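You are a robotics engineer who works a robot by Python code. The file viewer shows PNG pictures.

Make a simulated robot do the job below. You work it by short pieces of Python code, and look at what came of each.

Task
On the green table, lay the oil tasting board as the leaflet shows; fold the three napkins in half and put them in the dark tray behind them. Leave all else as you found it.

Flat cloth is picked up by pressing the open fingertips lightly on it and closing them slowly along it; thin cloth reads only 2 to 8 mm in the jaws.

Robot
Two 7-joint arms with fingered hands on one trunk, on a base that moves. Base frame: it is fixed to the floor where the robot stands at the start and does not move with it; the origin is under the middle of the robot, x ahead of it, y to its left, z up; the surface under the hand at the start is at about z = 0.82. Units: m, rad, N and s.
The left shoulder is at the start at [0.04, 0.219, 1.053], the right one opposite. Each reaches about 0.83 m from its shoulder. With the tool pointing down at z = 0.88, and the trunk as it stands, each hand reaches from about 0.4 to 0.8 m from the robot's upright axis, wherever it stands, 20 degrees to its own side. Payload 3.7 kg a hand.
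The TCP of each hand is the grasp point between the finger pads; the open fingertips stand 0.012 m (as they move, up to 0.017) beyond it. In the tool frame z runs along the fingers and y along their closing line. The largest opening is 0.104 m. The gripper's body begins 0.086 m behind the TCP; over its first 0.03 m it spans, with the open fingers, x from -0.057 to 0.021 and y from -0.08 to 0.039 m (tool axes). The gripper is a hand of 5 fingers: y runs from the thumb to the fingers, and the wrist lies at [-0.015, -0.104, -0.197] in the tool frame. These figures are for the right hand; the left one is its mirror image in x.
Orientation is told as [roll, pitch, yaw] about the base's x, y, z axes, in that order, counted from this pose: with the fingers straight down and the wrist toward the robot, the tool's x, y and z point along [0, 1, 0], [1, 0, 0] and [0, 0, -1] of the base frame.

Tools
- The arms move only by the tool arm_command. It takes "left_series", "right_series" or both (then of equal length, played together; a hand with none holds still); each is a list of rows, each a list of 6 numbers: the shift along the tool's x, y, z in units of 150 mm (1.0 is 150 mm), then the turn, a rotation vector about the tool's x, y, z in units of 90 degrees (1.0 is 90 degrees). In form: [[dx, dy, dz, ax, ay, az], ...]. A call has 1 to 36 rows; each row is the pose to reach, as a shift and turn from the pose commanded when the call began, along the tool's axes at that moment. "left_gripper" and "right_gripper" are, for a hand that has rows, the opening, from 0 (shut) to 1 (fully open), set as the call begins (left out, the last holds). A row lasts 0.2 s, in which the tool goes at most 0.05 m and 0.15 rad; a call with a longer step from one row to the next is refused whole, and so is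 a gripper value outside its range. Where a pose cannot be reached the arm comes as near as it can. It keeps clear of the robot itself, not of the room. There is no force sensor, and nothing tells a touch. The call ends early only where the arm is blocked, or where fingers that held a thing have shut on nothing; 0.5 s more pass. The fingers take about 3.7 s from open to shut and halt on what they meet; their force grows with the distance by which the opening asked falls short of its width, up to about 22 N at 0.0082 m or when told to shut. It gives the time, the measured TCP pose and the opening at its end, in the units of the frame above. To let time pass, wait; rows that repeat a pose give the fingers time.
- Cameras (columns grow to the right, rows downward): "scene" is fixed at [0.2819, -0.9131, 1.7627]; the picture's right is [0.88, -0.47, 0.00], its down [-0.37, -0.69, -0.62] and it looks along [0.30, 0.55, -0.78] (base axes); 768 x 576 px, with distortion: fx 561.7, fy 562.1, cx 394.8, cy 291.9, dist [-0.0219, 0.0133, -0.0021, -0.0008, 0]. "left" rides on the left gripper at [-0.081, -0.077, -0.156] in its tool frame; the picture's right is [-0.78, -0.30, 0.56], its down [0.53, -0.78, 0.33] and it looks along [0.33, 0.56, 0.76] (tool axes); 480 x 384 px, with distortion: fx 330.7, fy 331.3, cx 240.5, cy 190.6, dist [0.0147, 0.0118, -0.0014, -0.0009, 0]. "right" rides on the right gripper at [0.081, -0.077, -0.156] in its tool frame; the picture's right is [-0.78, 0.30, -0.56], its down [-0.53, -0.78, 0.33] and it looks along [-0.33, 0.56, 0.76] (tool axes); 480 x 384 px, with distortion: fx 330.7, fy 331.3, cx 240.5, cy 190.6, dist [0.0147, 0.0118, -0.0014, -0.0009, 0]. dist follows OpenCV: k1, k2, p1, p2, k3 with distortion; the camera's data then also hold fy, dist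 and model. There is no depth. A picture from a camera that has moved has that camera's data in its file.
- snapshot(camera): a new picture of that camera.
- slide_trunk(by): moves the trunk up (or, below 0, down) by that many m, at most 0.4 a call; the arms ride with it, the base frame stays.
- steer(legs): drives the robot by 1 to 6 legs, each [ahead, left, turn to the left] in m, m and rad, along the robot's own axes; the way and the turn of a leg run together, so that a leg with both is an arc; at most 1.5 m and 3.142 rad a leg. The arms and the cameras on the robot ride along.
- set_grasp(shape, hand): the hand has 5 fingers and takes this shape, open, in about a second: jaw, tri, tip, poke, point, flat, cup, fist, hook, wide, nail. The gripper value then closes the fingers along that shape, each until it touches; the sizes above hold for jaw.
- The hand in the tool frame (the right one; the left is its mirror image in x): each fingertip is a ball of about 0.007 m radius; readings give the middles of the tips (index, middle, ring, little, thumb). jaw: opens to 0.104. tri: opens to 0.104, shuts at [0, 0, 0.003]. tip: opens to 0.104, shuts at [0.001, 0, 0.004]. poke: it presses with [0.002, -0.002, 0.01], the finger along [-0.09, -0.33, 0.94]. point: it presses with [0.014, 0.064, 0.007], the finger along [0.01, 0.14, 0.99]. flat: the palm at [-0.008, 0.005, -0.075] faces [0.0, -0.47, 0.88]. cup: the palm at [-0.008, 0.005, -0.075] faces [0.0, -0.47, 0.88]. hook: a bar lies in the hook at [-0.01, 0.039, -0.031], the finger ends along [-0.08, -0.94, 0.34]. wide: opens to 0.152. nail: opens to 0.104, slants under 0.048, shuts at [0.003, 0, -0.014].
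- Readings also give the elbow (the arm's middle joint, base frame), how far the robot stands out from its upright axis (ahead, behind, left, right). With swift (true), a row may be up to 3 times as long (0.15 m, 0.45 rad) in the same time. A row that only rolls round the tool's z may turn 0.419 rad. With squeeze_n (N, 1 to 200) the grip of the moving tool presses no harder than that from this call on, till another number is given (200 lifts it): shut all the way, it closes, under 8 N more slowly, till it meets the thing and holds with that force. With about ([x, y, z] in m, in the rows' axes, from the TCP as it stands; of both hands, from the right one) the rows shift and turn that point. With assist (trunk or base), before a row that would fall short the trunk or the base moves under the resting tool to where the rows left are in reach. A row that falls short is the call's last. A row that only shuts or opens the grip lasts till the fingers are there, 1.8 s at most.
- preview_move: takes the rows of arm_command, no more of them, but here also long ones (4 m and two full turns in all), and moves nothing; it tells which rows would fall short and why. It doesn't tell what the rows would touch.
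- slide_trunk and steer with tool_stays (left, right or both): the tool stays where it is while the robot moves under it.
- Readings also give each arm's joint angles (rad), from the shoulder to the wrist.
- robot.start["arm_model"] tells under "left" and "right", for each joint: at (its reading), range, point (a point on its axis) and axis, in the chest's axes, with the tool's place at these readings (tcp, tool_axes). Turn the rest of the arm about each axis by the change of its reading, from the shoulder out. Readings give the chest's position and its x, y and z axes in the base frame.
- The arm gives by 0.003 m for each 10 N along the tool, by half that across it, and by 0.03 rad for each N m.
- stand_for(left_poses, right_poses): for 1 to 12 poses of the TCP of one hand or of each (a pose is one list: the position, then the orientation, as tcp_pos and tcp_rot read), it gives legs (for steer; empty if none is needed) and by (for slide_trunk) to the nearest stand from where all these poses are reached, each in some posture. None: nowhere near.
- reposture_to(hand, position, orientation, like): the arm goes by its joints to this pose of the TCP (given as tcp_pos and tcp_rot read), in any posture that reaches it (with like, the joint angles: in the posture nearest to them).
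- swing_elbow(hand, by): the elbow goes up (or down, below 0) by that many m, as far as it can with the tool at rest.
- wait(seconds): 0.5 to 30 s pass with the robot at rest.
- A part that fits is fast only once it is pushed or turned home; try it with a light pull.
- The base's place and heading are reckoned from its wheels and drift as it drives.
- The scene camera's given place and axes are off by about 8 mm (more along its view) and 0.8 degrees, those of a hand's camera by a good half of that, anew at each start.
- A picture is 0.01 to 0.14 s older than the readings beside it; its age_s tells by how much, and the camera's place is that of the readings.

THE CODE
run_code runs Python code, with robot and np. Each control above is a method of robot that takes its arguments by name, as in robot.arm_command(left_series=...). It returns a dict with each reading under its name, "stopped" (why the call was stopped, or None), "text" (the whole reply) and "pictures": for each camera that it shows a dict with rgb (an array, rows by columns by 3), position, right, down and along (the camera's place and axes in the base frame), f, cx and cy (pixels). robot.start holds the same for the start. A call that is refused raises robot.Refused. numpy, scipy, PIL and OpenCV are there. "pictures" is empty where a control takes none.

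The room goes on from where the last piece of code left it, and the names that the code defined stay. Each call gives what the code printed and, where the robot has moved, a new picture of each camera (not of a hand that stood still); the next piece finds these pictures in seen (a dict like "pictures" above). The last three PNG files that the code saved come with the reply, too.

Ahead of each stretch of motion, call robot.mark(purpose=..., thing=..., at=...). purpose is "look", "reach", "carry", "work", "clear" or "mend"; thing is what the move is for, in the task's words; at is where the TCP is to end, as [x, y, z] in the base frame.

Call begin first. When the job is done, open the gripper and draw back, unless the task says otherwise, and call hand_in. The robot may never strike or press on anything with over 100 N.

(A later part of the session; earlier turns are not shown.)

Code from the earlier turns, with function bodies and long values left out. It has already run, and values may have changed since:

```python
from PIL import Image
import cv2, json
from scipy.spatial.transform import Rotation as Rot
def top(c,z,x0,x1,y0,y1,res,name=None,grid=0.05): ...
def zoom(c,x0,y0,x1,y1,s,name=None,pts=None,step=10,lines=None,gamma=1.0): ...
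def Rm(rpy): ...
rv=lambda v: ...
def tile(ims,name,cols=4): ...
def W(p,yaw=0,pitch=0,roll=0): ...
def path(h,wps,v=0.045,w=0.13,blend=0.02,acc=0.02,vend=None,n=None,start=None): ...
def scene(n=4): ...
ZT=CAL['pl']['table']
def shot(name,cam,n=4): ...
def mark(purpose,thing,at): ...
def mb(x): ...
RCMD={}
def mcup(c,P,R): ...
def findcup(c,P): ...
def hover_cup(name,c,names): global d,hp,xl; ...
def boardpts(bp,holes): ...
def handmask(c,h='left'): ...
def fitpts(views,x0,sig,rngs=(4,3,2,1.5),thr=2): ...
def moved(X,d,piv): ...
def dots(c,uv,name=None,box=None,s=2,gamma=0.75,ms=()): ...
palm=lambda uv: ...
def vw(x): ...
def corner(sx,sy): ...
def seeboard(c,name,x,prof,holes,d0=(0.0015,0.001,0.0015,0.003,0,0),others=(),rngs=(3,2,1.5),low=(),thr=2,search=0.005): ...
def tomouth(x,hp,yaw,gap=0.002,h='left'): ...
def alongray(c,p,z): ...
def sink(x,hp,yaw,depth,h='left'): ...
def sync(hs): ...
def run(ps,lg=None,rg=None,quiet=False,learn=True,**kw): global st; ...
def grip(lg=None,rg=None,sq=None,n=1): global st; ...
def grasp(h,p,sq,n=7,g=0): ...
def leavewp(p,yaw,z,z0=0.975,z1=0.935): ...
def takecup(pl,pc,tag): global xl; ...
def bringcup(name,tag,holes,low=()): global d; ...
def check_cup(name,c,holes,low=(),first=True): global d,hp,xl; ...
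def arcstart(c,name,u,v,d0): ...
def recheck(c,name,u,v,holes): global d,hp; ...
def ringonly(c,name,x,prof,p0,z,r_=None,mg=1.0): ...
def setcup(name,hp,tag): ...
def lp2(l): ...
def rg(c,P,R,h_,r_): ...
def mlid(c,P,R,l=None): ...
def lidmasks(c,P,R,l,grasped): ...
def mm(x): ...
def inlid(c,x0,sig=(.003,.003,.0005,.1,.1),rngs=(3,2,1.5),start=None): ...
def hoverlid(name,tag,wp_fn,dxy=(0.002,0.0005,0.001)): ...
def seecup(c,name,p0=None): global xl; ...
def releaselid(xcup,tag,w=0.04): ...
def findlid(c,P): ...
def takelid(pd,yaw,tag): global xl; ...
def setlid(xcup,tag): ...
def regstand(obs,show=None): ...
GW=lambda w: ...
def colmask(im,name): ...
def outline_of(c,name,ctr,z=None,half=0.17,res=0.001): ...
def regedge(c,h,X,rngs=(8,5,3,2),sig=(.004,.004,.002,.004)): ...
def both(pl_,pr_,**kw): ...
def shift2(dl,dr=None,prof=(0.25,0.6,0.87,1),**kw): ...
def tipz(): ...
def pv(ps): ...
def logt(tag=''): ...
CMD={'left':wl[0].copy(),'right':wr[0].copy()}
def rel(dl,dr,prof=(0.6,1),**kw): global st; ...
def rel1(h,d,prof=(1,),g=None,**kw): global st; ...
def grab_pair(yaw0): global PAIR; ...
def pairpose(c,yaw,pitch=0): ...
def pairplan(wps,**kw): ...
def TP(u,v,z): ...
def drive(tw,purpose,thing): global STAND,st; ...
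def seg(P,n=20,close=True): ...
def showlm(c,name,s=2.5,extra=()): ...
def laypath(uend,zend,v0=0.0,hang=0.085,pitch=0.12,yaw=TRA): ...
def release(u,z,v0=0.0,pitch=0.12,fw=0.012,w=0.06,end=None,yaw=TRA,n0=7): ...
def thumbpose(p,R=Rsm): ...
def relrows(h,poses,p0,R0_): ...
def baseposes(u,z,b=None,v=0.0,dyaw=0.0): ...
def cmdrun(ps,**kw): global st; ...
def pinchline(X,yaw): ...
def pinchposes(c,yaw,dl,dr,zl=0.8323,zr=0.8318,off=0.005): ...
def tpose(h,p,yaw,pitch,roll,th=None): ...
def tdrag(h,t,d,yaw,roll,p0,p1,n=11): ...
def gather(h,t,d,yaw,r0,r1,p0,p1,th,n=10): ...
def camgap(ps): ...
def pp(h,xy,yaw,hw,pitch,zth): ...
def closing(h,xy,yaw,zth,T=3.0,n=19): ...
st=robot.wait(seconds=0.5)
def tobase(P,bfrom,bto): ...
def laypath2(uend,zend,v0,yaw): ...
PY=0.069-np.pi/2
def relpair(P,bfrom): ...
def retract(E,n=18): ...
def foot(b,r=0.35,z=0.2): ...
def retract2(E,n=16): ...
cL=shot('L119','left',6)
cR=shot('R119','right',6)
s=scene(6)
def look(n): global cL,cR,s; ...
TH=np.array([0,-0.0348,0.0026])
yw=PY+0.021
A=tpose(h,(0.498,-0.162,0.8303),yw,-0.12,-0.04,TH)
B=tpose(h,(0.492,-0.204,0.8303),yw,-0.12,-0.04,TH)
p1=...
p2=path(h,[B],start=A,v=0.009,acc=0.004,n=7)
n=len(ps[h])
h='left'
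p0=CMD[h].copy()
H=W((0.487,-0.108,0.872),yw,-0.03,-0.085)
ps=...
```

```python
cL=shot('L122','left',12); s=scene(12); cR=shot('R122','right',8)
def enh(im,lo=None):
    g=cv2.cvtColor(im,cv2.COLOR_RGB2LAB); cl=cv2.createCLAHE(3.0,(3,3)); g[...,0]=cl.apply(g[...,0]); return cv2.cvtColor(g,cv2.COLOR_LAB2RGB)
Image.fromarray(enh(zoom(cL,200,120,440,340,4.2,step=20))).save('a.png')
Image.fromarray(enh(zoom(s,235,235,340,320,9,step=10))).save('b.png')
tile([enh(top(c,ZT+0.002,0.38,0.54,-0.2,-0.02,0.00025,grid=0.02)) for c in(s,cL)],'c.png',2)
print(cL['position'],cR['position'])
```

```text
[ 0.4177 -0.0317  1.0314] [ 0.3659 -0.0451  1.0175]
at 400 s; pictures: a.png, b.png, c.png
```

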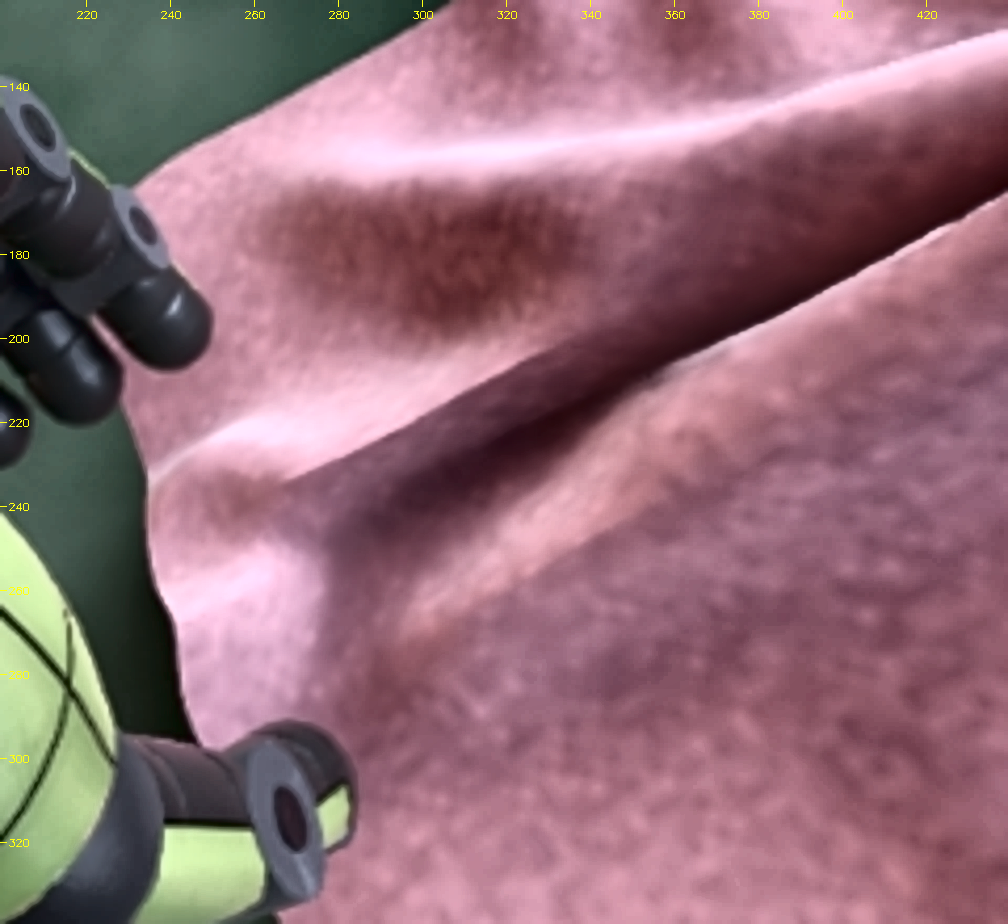

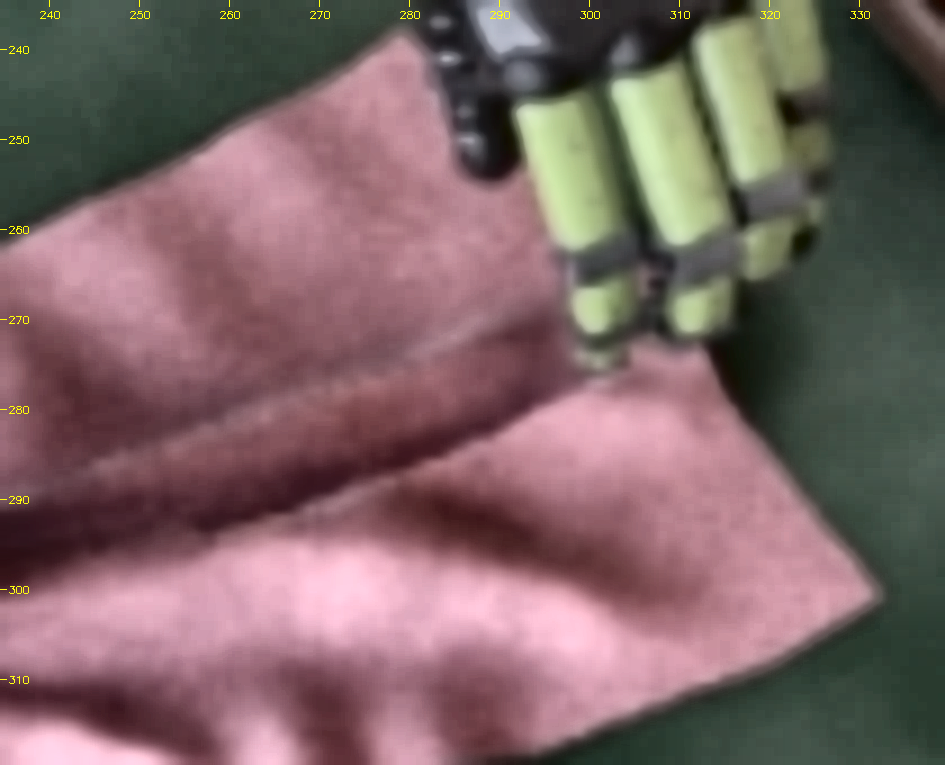

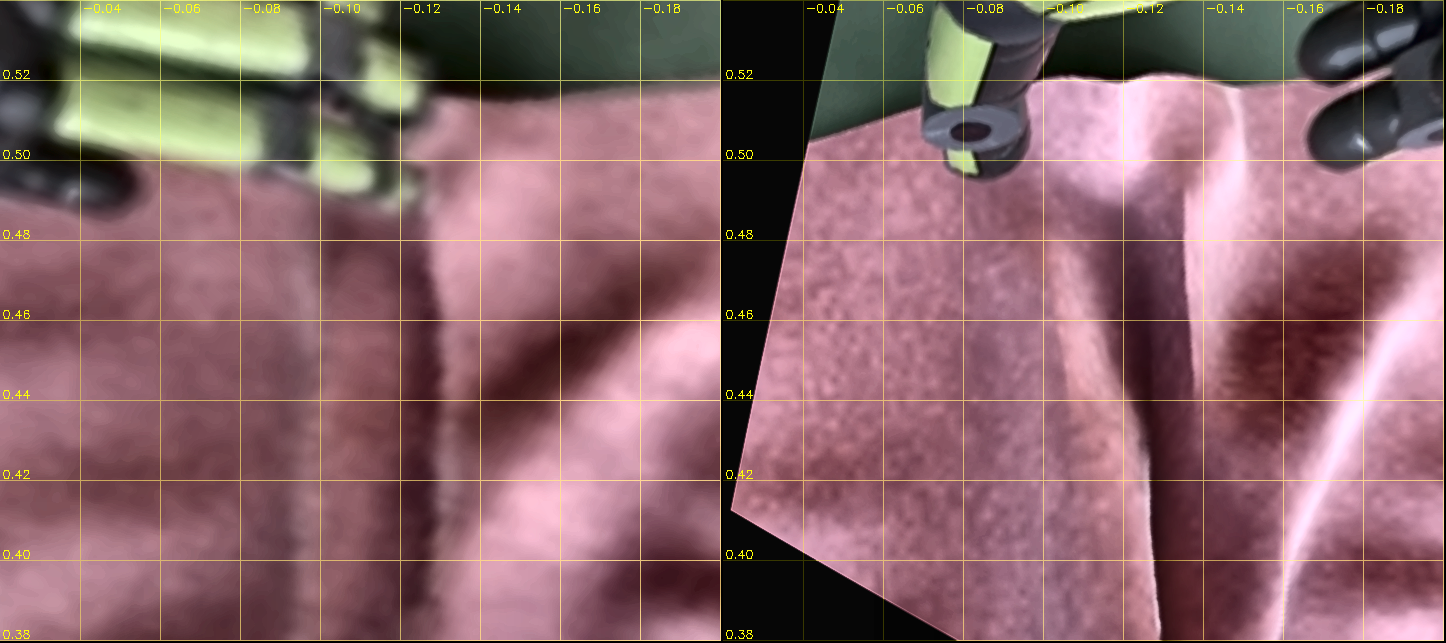

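```python
h='left'; IX=np.array([-0.0064,0.034,0.004])
A=tpose(h,(0.4845,-0.140,0.8300),yw,0.10,0.025,IX); B=tpose(h,(0.4835,-0.162,0.8300),yw,0.10,0.025,IX)
p1=path(h,[(A[0]+[0,0.001,0.022],rv(0.6*Rot.from_matrix(A[1]@RCMD[h].T).as_rotvec())@RCMD[h]),(A[0]+[0,0.003,0.008],A[1]),A],start=(CMD[h],RCMD[h]),v=0.012,w=0.05,acc=0.005,vend=0.002,blend=0.005,n=7)
p2=path(h,[B],start=A,v=0.007,acc=0.004,n=5)
Rr=Rm([0.055+0.06,-0.022,yw]); dR=Rot.from_matrix(Rr@RCMD['right'].T).as_rotvec()
ps={'left':p1+p2,'right':[(CMD['right'].copy(),rv(dR*min(1,(k+1)/4))@RCMD['right']) for k in range(12)]}
print('camgap',camgap(ps),[(p[0]+p[1]@IX).round(3).tolist() for p in p1])
if camgap(ps)>0.046:
    mark('mend','pink napkin',B[0])
    if cmdrun(ps): logt('drag'); look(123)
```

```text
camgap 0.048393255907937104 [[0.484, -0.142, 0.867], [0.484, -0.141, 0.86], [0.484, -0.139, 0.852], [0.484, -0.138, 0.843], [0.484, -0.138, 0.836], [0.484, -0.139, 0.832], [0.485, -0.14, 0.83]]
  left miss mm [ 2.6 -1.1 -0.1] [-0.004  0.001 -0.002]
  right miss mm [0.5 0.4 0.5] [-0.001  0.004 -0.009]
t 402.7 stopped None base [-0.0579, -0.0032, -0.596] chest z 1.177
  left [ 0.4894 -0.1293  0.8375] [ 0.024  0.096 -1.482] w 0.0536 q [1.175, 0.855, -1.417, 1.573, 1.391, -0.88, -0.206] el [0.3969, 0.227, 1.094]
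  right [ 0.298  -0.1309  0.8594] [ 0.111 -0.023 -1.489] w 0.0022 q [1.325, -0.215, -1.78, 1.604, -2.183, 2.004, -0.41] el [0.1449, -0.301, 1.099]
drag left w 0.0536 tcp [ 0.4894 -0.1293  0.8375] y [ 0.0341  0.0338  0.0341 -0.0347] z [ 0.0034  0.0025 -0.0005  0.0027] over table mm [ 5.3  6.6 10.  12.7]
drag right w 0.0022 tcp [ 0.298  -0.1309  0.8594] y [ 0.001   0.0127  0.0014 -0.0028] z [0.0032 0.0016 0.0006 0.    ] over table mm [31.8 31.5 30.5 33.6]
at 403 s; pictures: scene, right, left, b.png, a.png, c.png
```

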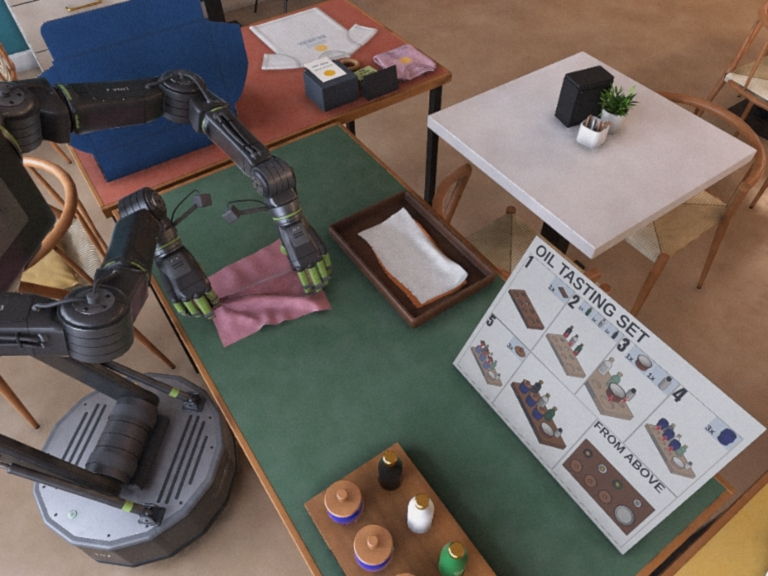

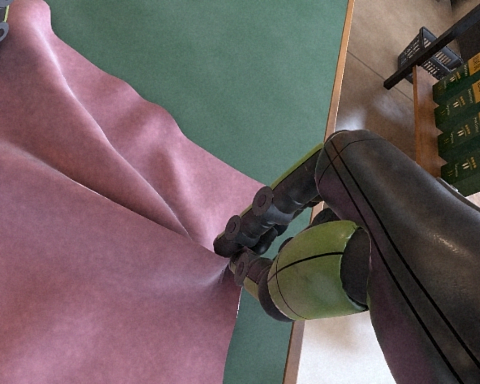

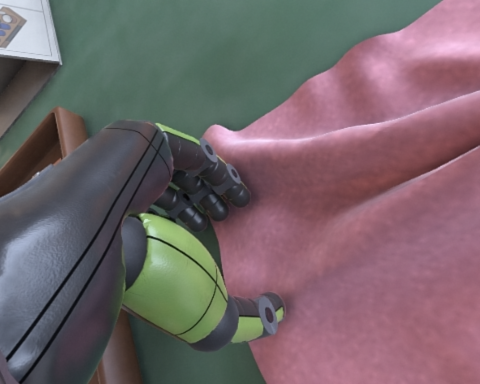

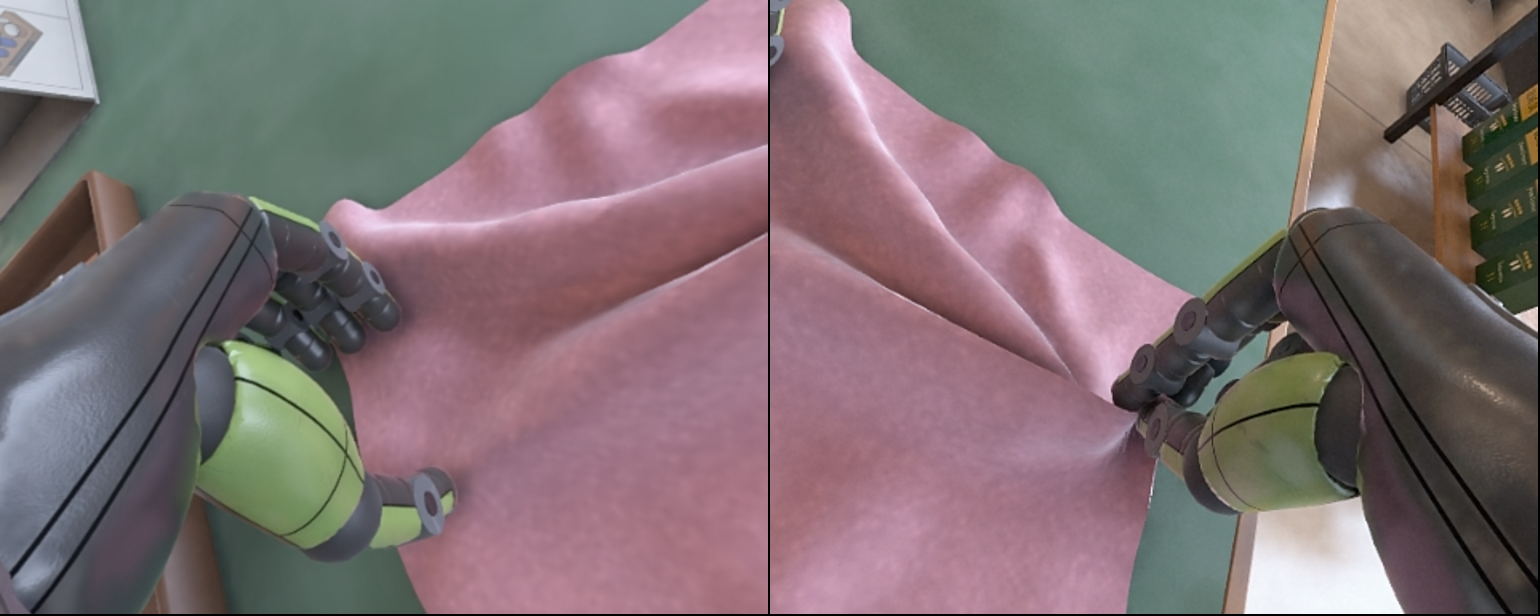

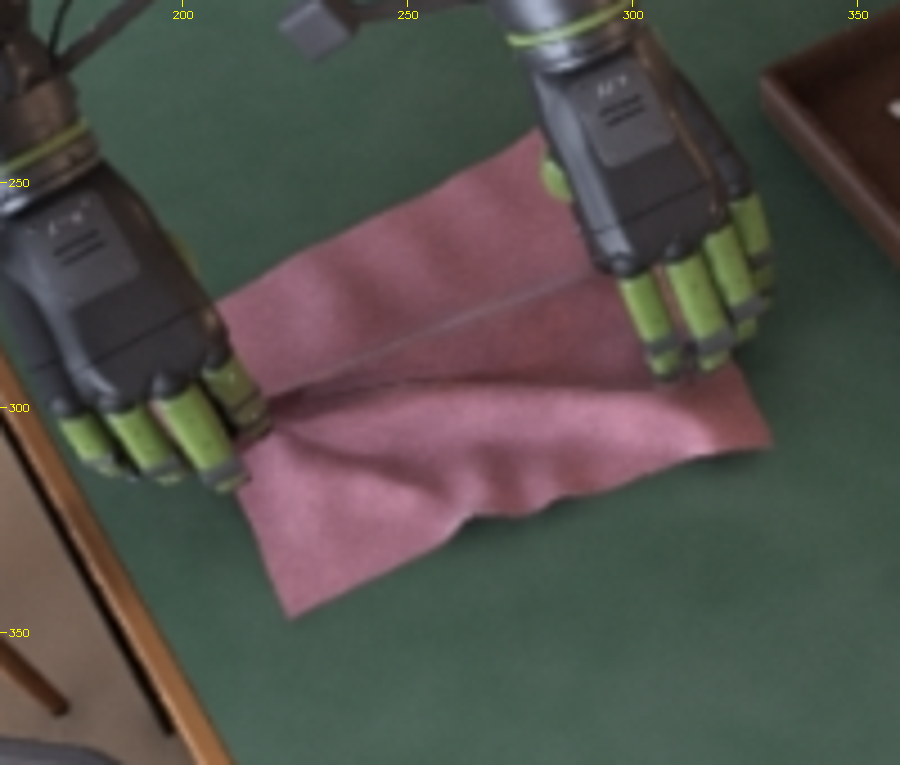

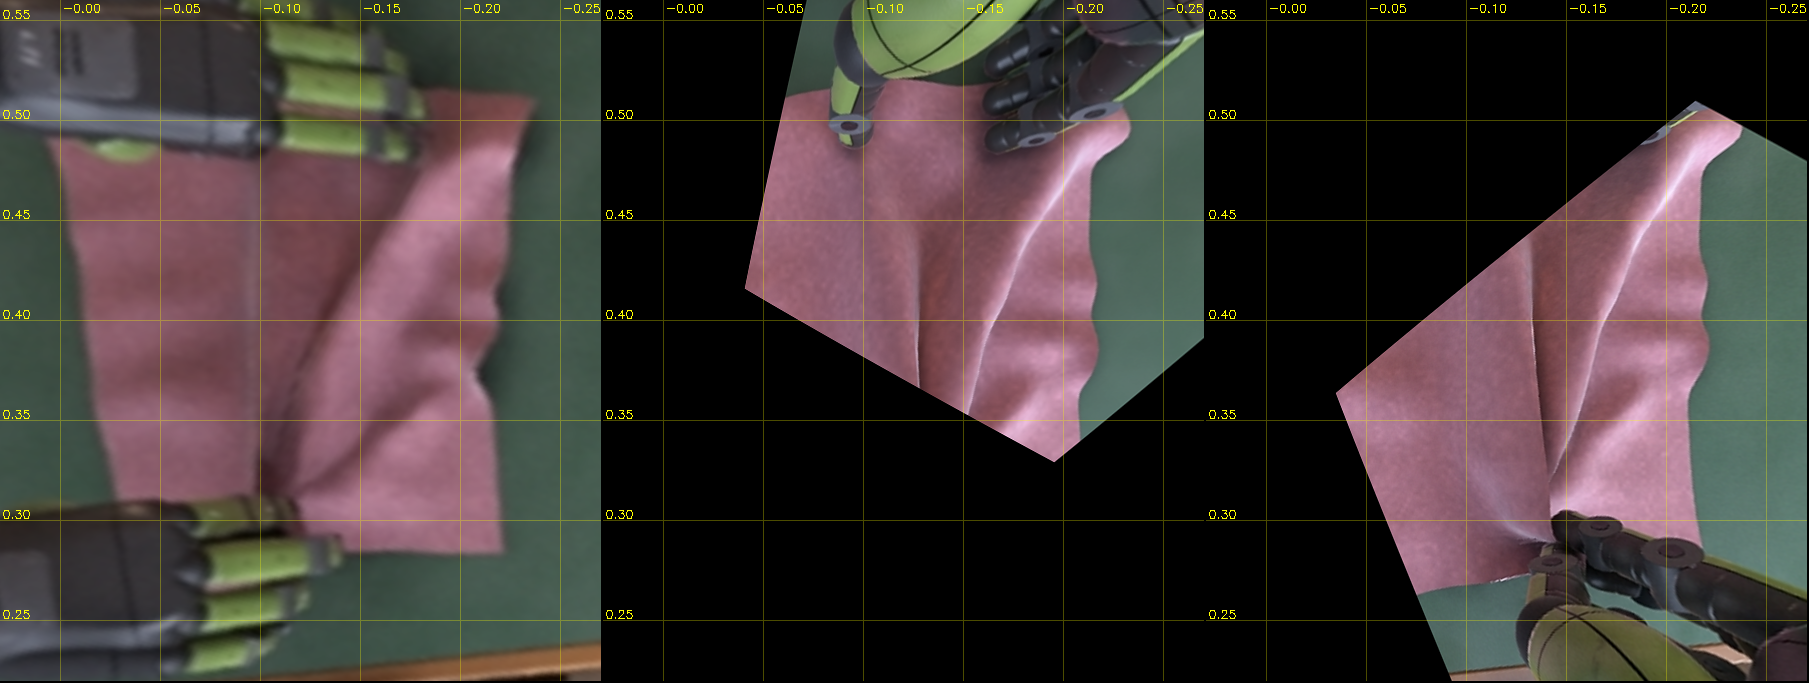

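```python
h='left'; R1=Rm([0.025,-0.032,yw]); p=np.array([0.4875,-0.1085,0.83])
lo=[(p+R1@t)[2]-0.007-ZT for t in(IX,np.array([0.0106,0.034,0.0042]),TH)]; print(np.round(lo,4))
p[2]+=0.0041-np.mean([min(lo[:2]),lo[2]]); print(p)
Rmid=rv(0.5*Rot.from_matrix(R1@RCMD[h].T).as_rotvec())@RCMD[h]
ps={h:[(CMD[h]+[0,0.0005,0.004],RCMD[h]),(CMD[h]+[0,0.005,0.008],rv(0.2*Rot.from_matrix(R1@RCMD[h].T).as_rotvec())@RCMD[h]),(np.r_[(CMD[h][:2]*0.3+p[:2]*0.7),p[2]+0.012],Rmid),(p+[0,0,0.008],R1),(p+[0,0,0.003],R1),(p+[0,0,0.0008],R1),(p,R1)]}
g=camgap({'left':ps['left'],'right':[(CMD['right'],RCMD['right'])]*7}); print('camgap',g)
if g>0.046:
    mark('reach','pink napkin',p)
    if cmdrun(ps): logt('press'); look(124)
```

```text
[0.0016 0.0018 0.0009]
[ 0.4875 -0.1085  0.8329]
camgap 0.04839909418578537
  left miss mm [ 2.7 -1.2  1.1] [ 0.004  0.004 -0.001]
t 404.6 stopped None base [-0.0579, -0.0032, -0.596] chest z 1.1771
  left [ 0.4902 -0.1097  0.8339] [ 0.021 -0.028 -1.481] w 0.054 q [1.087, 0.97, -1.375, 1.641, 1.449, -0.726, -0.298] el [0.384, 0.2652, 1.0899]
  right [ 0.2979 -0.1309  0.8594] [ 0.111 -0.023 -1.489] w 0.0022 q [1.325, -0.213, -1.78, 1.604, -2.183, 2.002, -0.412] el [0.1449, -0.301, 1.099]
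press left w 0.054 tcp [ 0.4902 -0.1097  0.8339] y [ 0.0341  0.0338  0.0341 -0.0347] z [ 0.0034  0.0025 -0.0005  0.0027] over table mm [ 6.   7.2 10.6  4.9]
press right w 0.0022 tcp [ 0.2979 -0.1309  0.8594] y [ 0.001   0.0127  0.0014 -0.0028] z [0.0032 0.0016 0.0006 0.    ] over table mm [31.8 31.4 30.5 33.6]
at 405 s; pictures: scene, left, b.png, a.png, c.png
```

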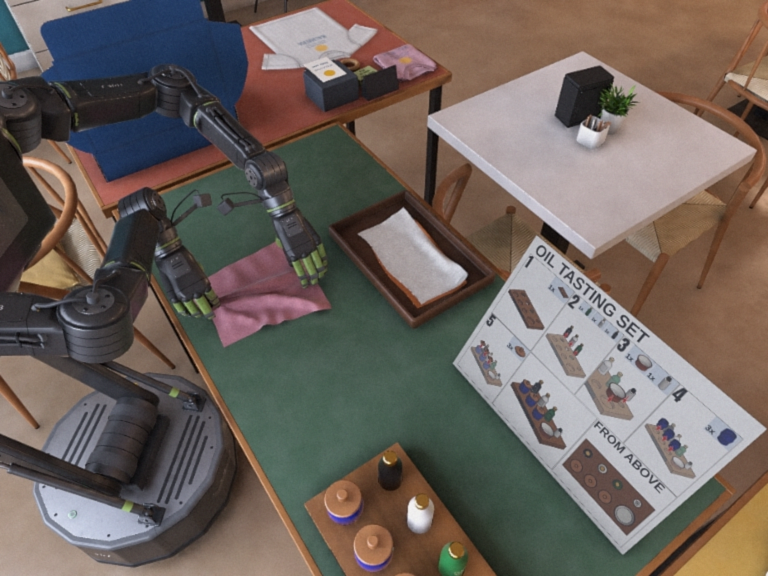

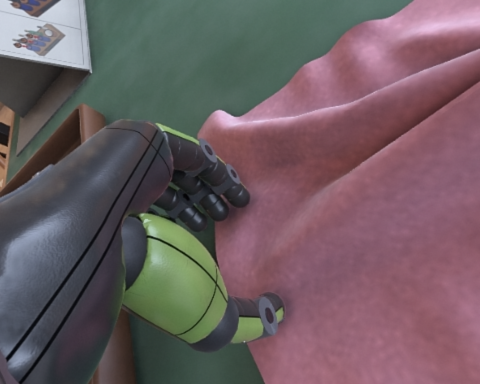

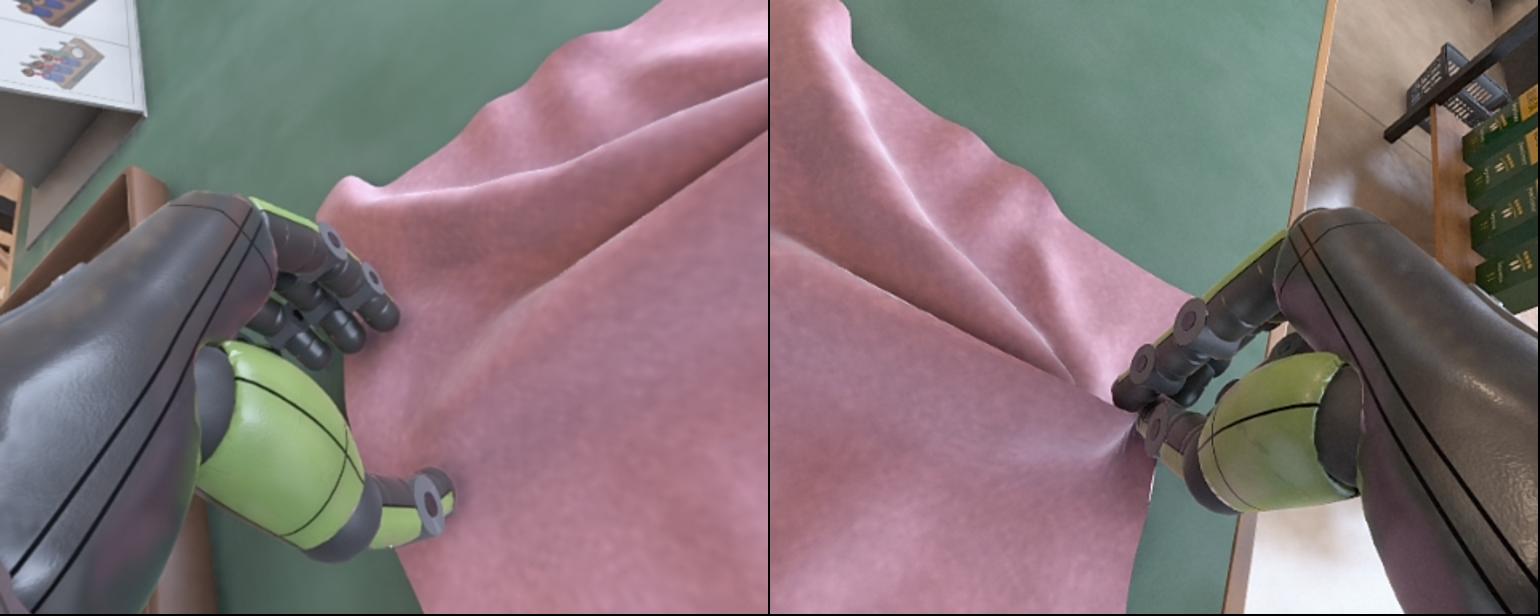

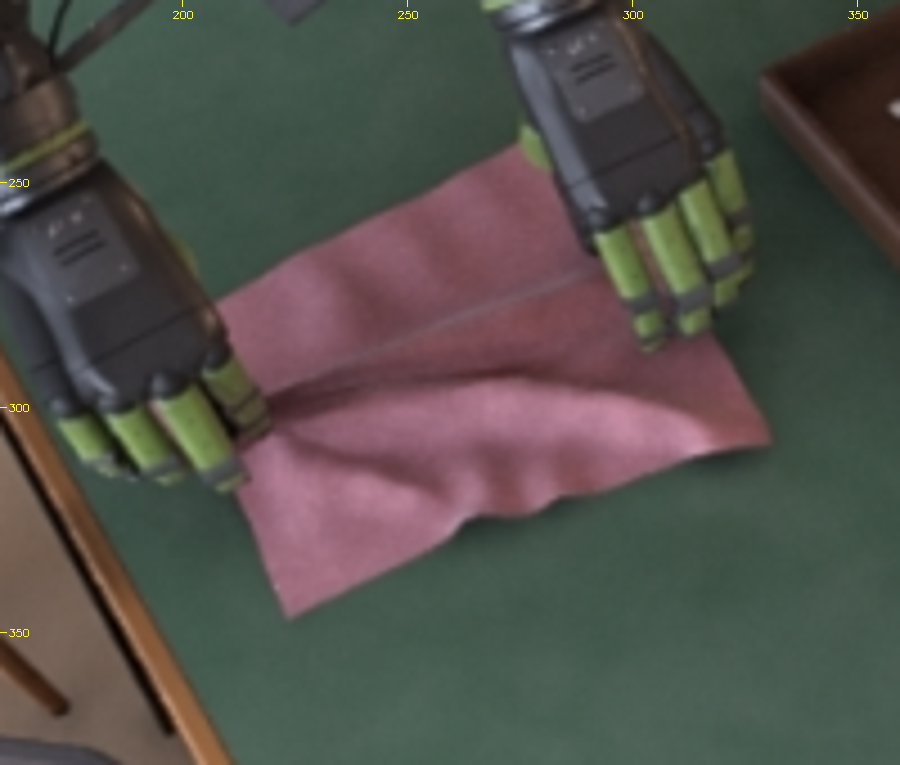

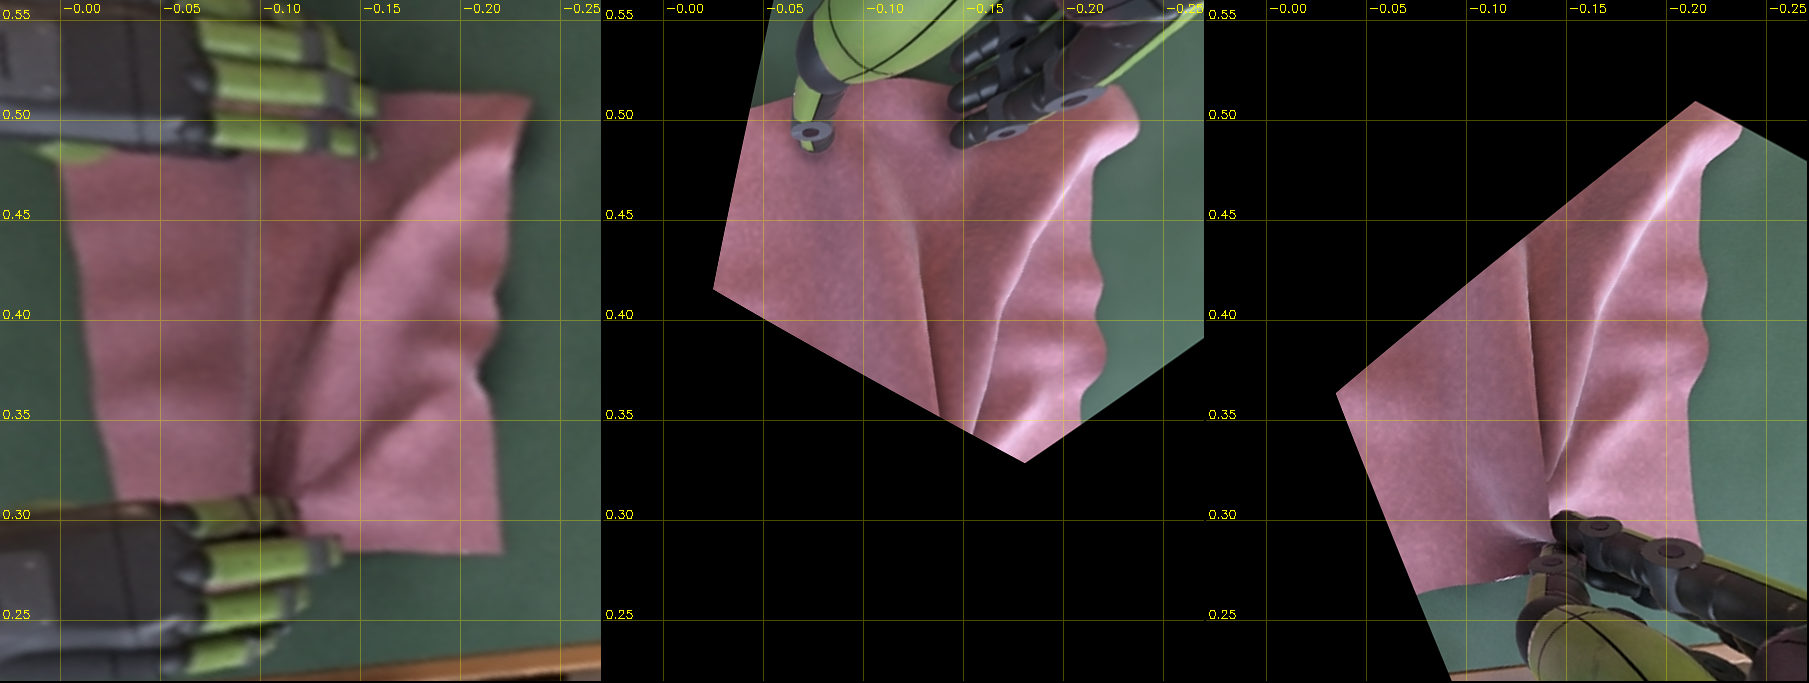

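```python
h='left'; p=CMD[h].copy()
mark('work','pink napkin',p)
ps={h:[(p+[0,0,-0.0003],Rm([0.025,-0.018,yw]))]*2}
cmdrun(ps); logt('level')
p=CMD[h].copy()
ps={h:[(p+[0,0,-0.0008*(k+1)/13],Rm([0.025,-0.018-0.014*min(1,(k+1)/9),yw])) for k in range(13)]}
cmdrun(ps,left_gripper=0.0,squeeze_n=12); logt('shut'); look(125)
print(st['left_fingertips'])
```

```text
left miss mm [ 2.4 -1.8  1.8] [-0.  0.  0.]
t 405.1 stopped None base [-0.0579, -0.0032, -0.596] chest z 1.1772
  left [ 0.4899 -0.1103  0.8343] [ 0.025 -0.018 -1.48 ] w 0.0547 q [1.094, 0.965, -1.379, 1.641, 1.436, -0.738, -0.286] el [0.385, 0.263, 1.091]
  right [ 0.2978 -0.1309  0.8594] [ 0.111 -0.022 -1.489] w 0.0022 q [1.325, -0.215, -1.78, 1.602, -2.183, 2.002, -0.412] el [0.1449, -0.301, 1.099]
level left w 0.0547 tcp [ 0.4899 -0.1103  0.8343] y [ 0.0341  0.0338  0.0341 -0.0347] z [ 0.0034  0.0025 -0.0005  0.0027] over table mm [ 6.   7.3 10.8  5.6]
level right w 0.0022 tcp [ 0.2978 -0.1309  0.8594] y [ 0.001   0.0127  0.0014 -0.0028] z [0.0032 0.0016 0.0006 0.    ] over table mm [31.8 31.4 30.5 33.6]
  left miss mm [ 3.5 -2.1  2.3] [ 0.002 -0.002  0.001]
t 408.2 stopped None base [-0.0579, -0.0031, -0.596] chest z 1.1772
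  left [ 0.491  -0.1106  0.834 ] [ 0.027 -0.03  -1.48 ] w 0.004 q [1.087, 0.969, -1.375, 1.642, 1.438, -0.723, -0.293] el [0.3839, 0.265, 1.0899]
  right [ 0.298  -0.1312  0.8594] [ 0.111 -0.022 -1.49 ] w 0.0022 q [1.325, -0.213, -1.78, 1.604, -2.183, 2.002, -0.412] el [0.1449, -0.301, 1.099]
shut left w 0.004 tcp [ 0.491  -0.1106  0.834 ] y [-0.003  -0.0012 -0.0001 -0.0162] z [ 0.0022  0.0033 -0.0001  0.002 ] over table mm [6.2 5.6 9.5 6.2]
shut right w 0.0022 tcp [ 0.298  -0.1312  0.8594] y [ 0.001   0.0127  0.0014 -0.0028] z [0.0032 0.0016 0.0006 0.    ] over table mm [31.8 31.4 30.5 33.5]
[[-0.0054, -0.003, 0.0022], [0.0103, -0.0012, 0.0033], [0.0269, -0.0001, -0.0001], [0.0418, 0.0022, -0.013], [-0.0003, -0.0162, 0.002]]
at 409 s; pictures: scene, left, b.png, a.png, c.png
```

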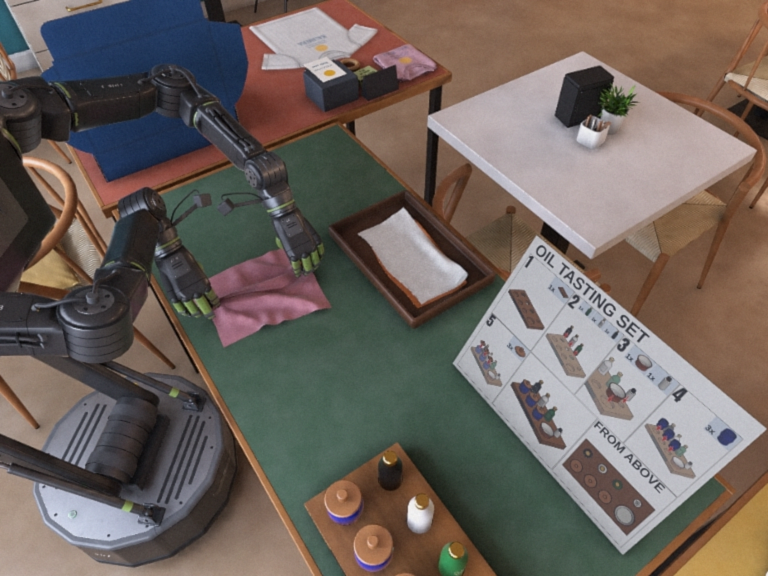

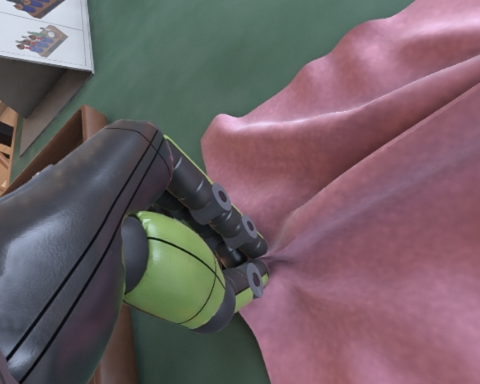

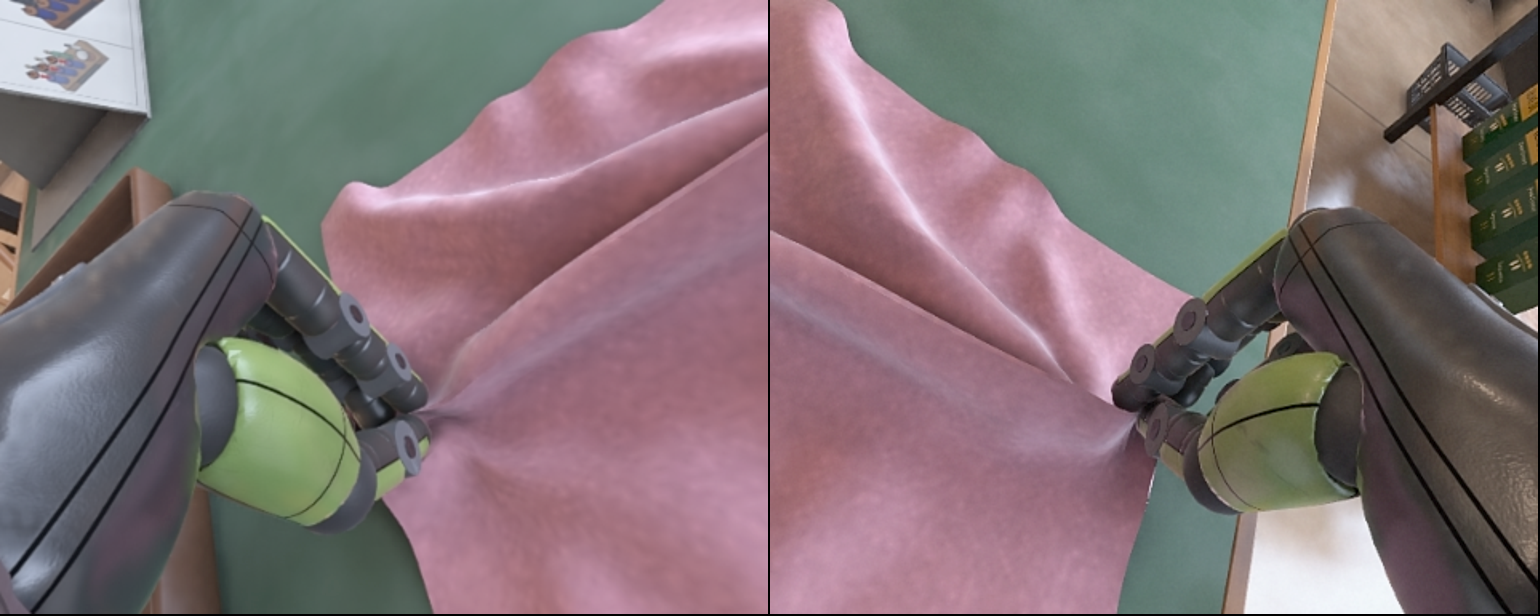

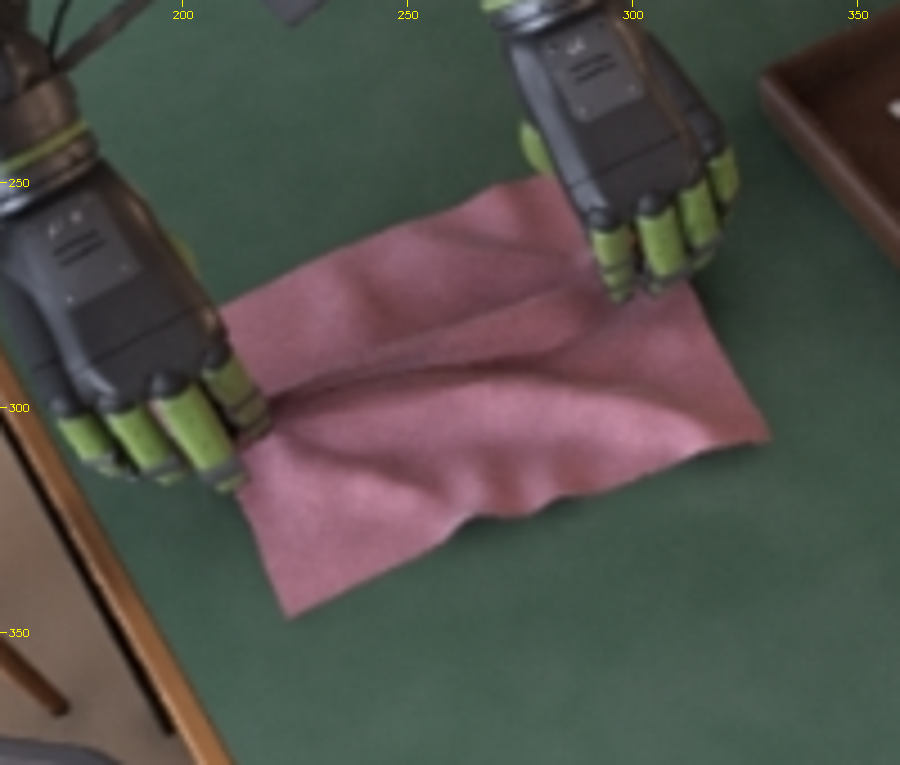

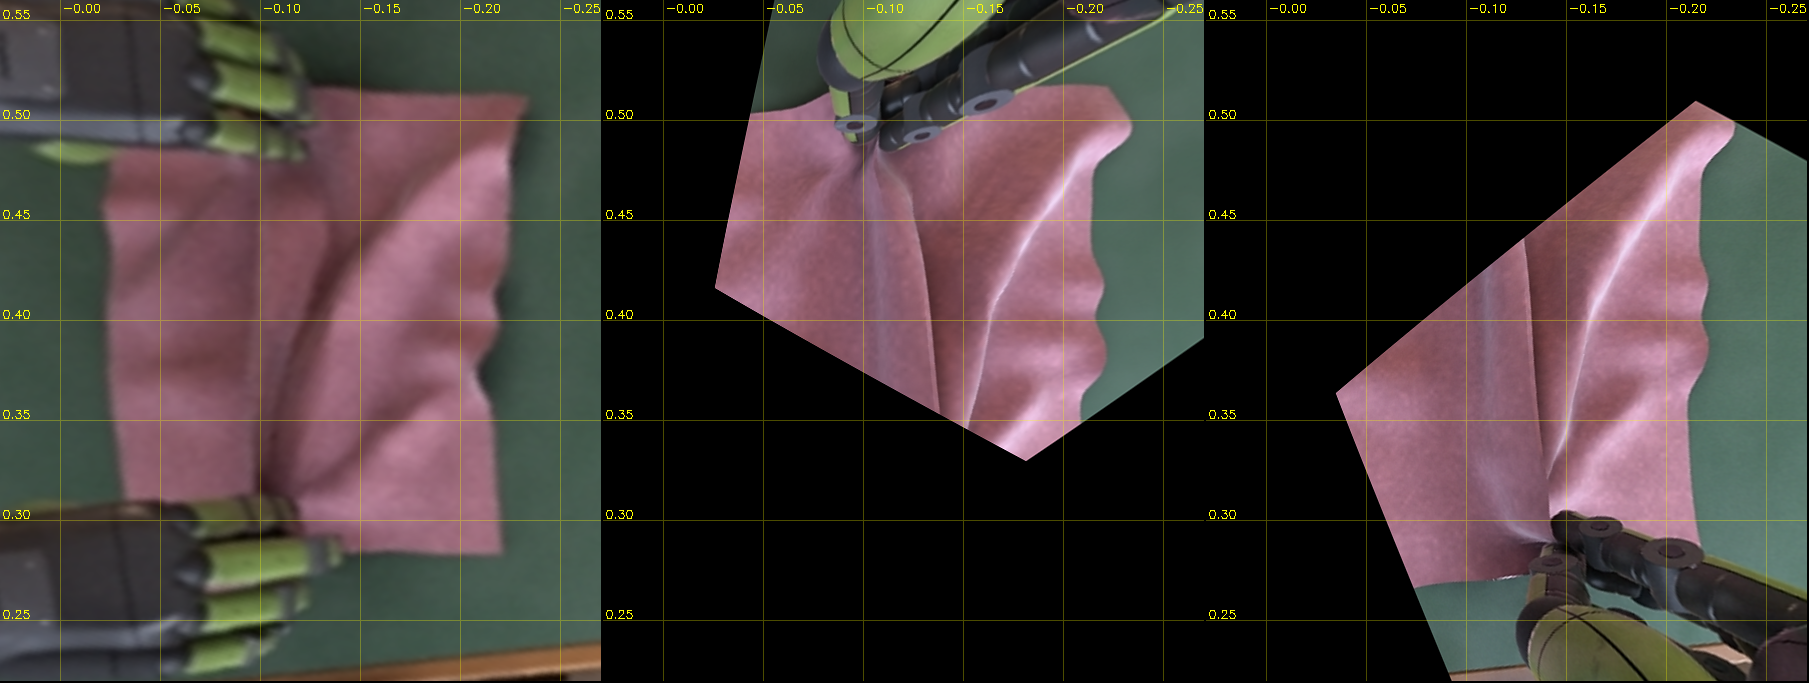

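```python
h='left'; p=CMD[h].copy(); R2=Rm([0.015,0.0,yw]); dR=Rot.from_matrix(R2@RCMD[h].T).as_rotvec()
# thumb stays where it is while the fingers open
sch=[(0.0,0.003),(0.0,0.0055),(-0.001,0.0065),(-0.003,0.007),(-0.005,0.007),(-0.007,0.007),(-0.0075,0.007),(-0.0075,0.0065)]
ps={h:[(p+[0,dy,dz],rv(dR*min(1,(k+1)/6))@RCMD[h]) for k,(dy,dz) in enumerate(sch)]}
mark('mend','pink napkin',ps[h][-1][0])
cmdrun(ps,left_gripper=GW(0.036)); logt('open'); look(126); print(st['left_fingertips'])
```

```text
left miss mm [ 2.2 -1.3 -0.5] [0.003 0.002 0.001]
t 410.5 stopped None base [-0.0579, -0.0032, -0.596] chest z 1.1771
  left [ 0.4897 -0.1173  0.8378] [ 0.013  0.003 -1.48 ] w 0.0374 q [1.114, 0.937, -1.377, 1.623, 1.436, -0.778, -0.269] el [0.388, 0.2541, 1.091]
  right [ 0.298  -0.1309  0.8594] [ 0.111 -0.022 -1.489] w 0.0022 q [1.325, -0.213, -1.778, 1.604, -2.183, 2.004, -0.41] el [0.1449, -0.301, 1.099]
open left w 0.0374 tcp [ 0.4897 -0.1173  0.8378] y [ 0.0246  0.026   0.0249 -0.0262] z [0.0035 0.004  0.0002 0.0027] over table mm [ 8.8  8.5 12.5  9.8]
open right w 0.0022 tcp [ 0.298  -0.1309  0.8594] y [ 0.001   0.0127  0.0014 -0.0028] z [0.0032 0.0016 0.0006 0.    ] over table mm [31.8 31.4 30.5 33.6]
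[[-0.006, 0.0246, 0.0035], [0.0109, 0.026, 0.004], [0.027, 0.0249, 0.0002], [0.0431, 0.0267, -0.0122], [0.0001, -0.0262, 0.0027]]
at 411 s; pictures: scene, left, b.png, a.png, c.png
```

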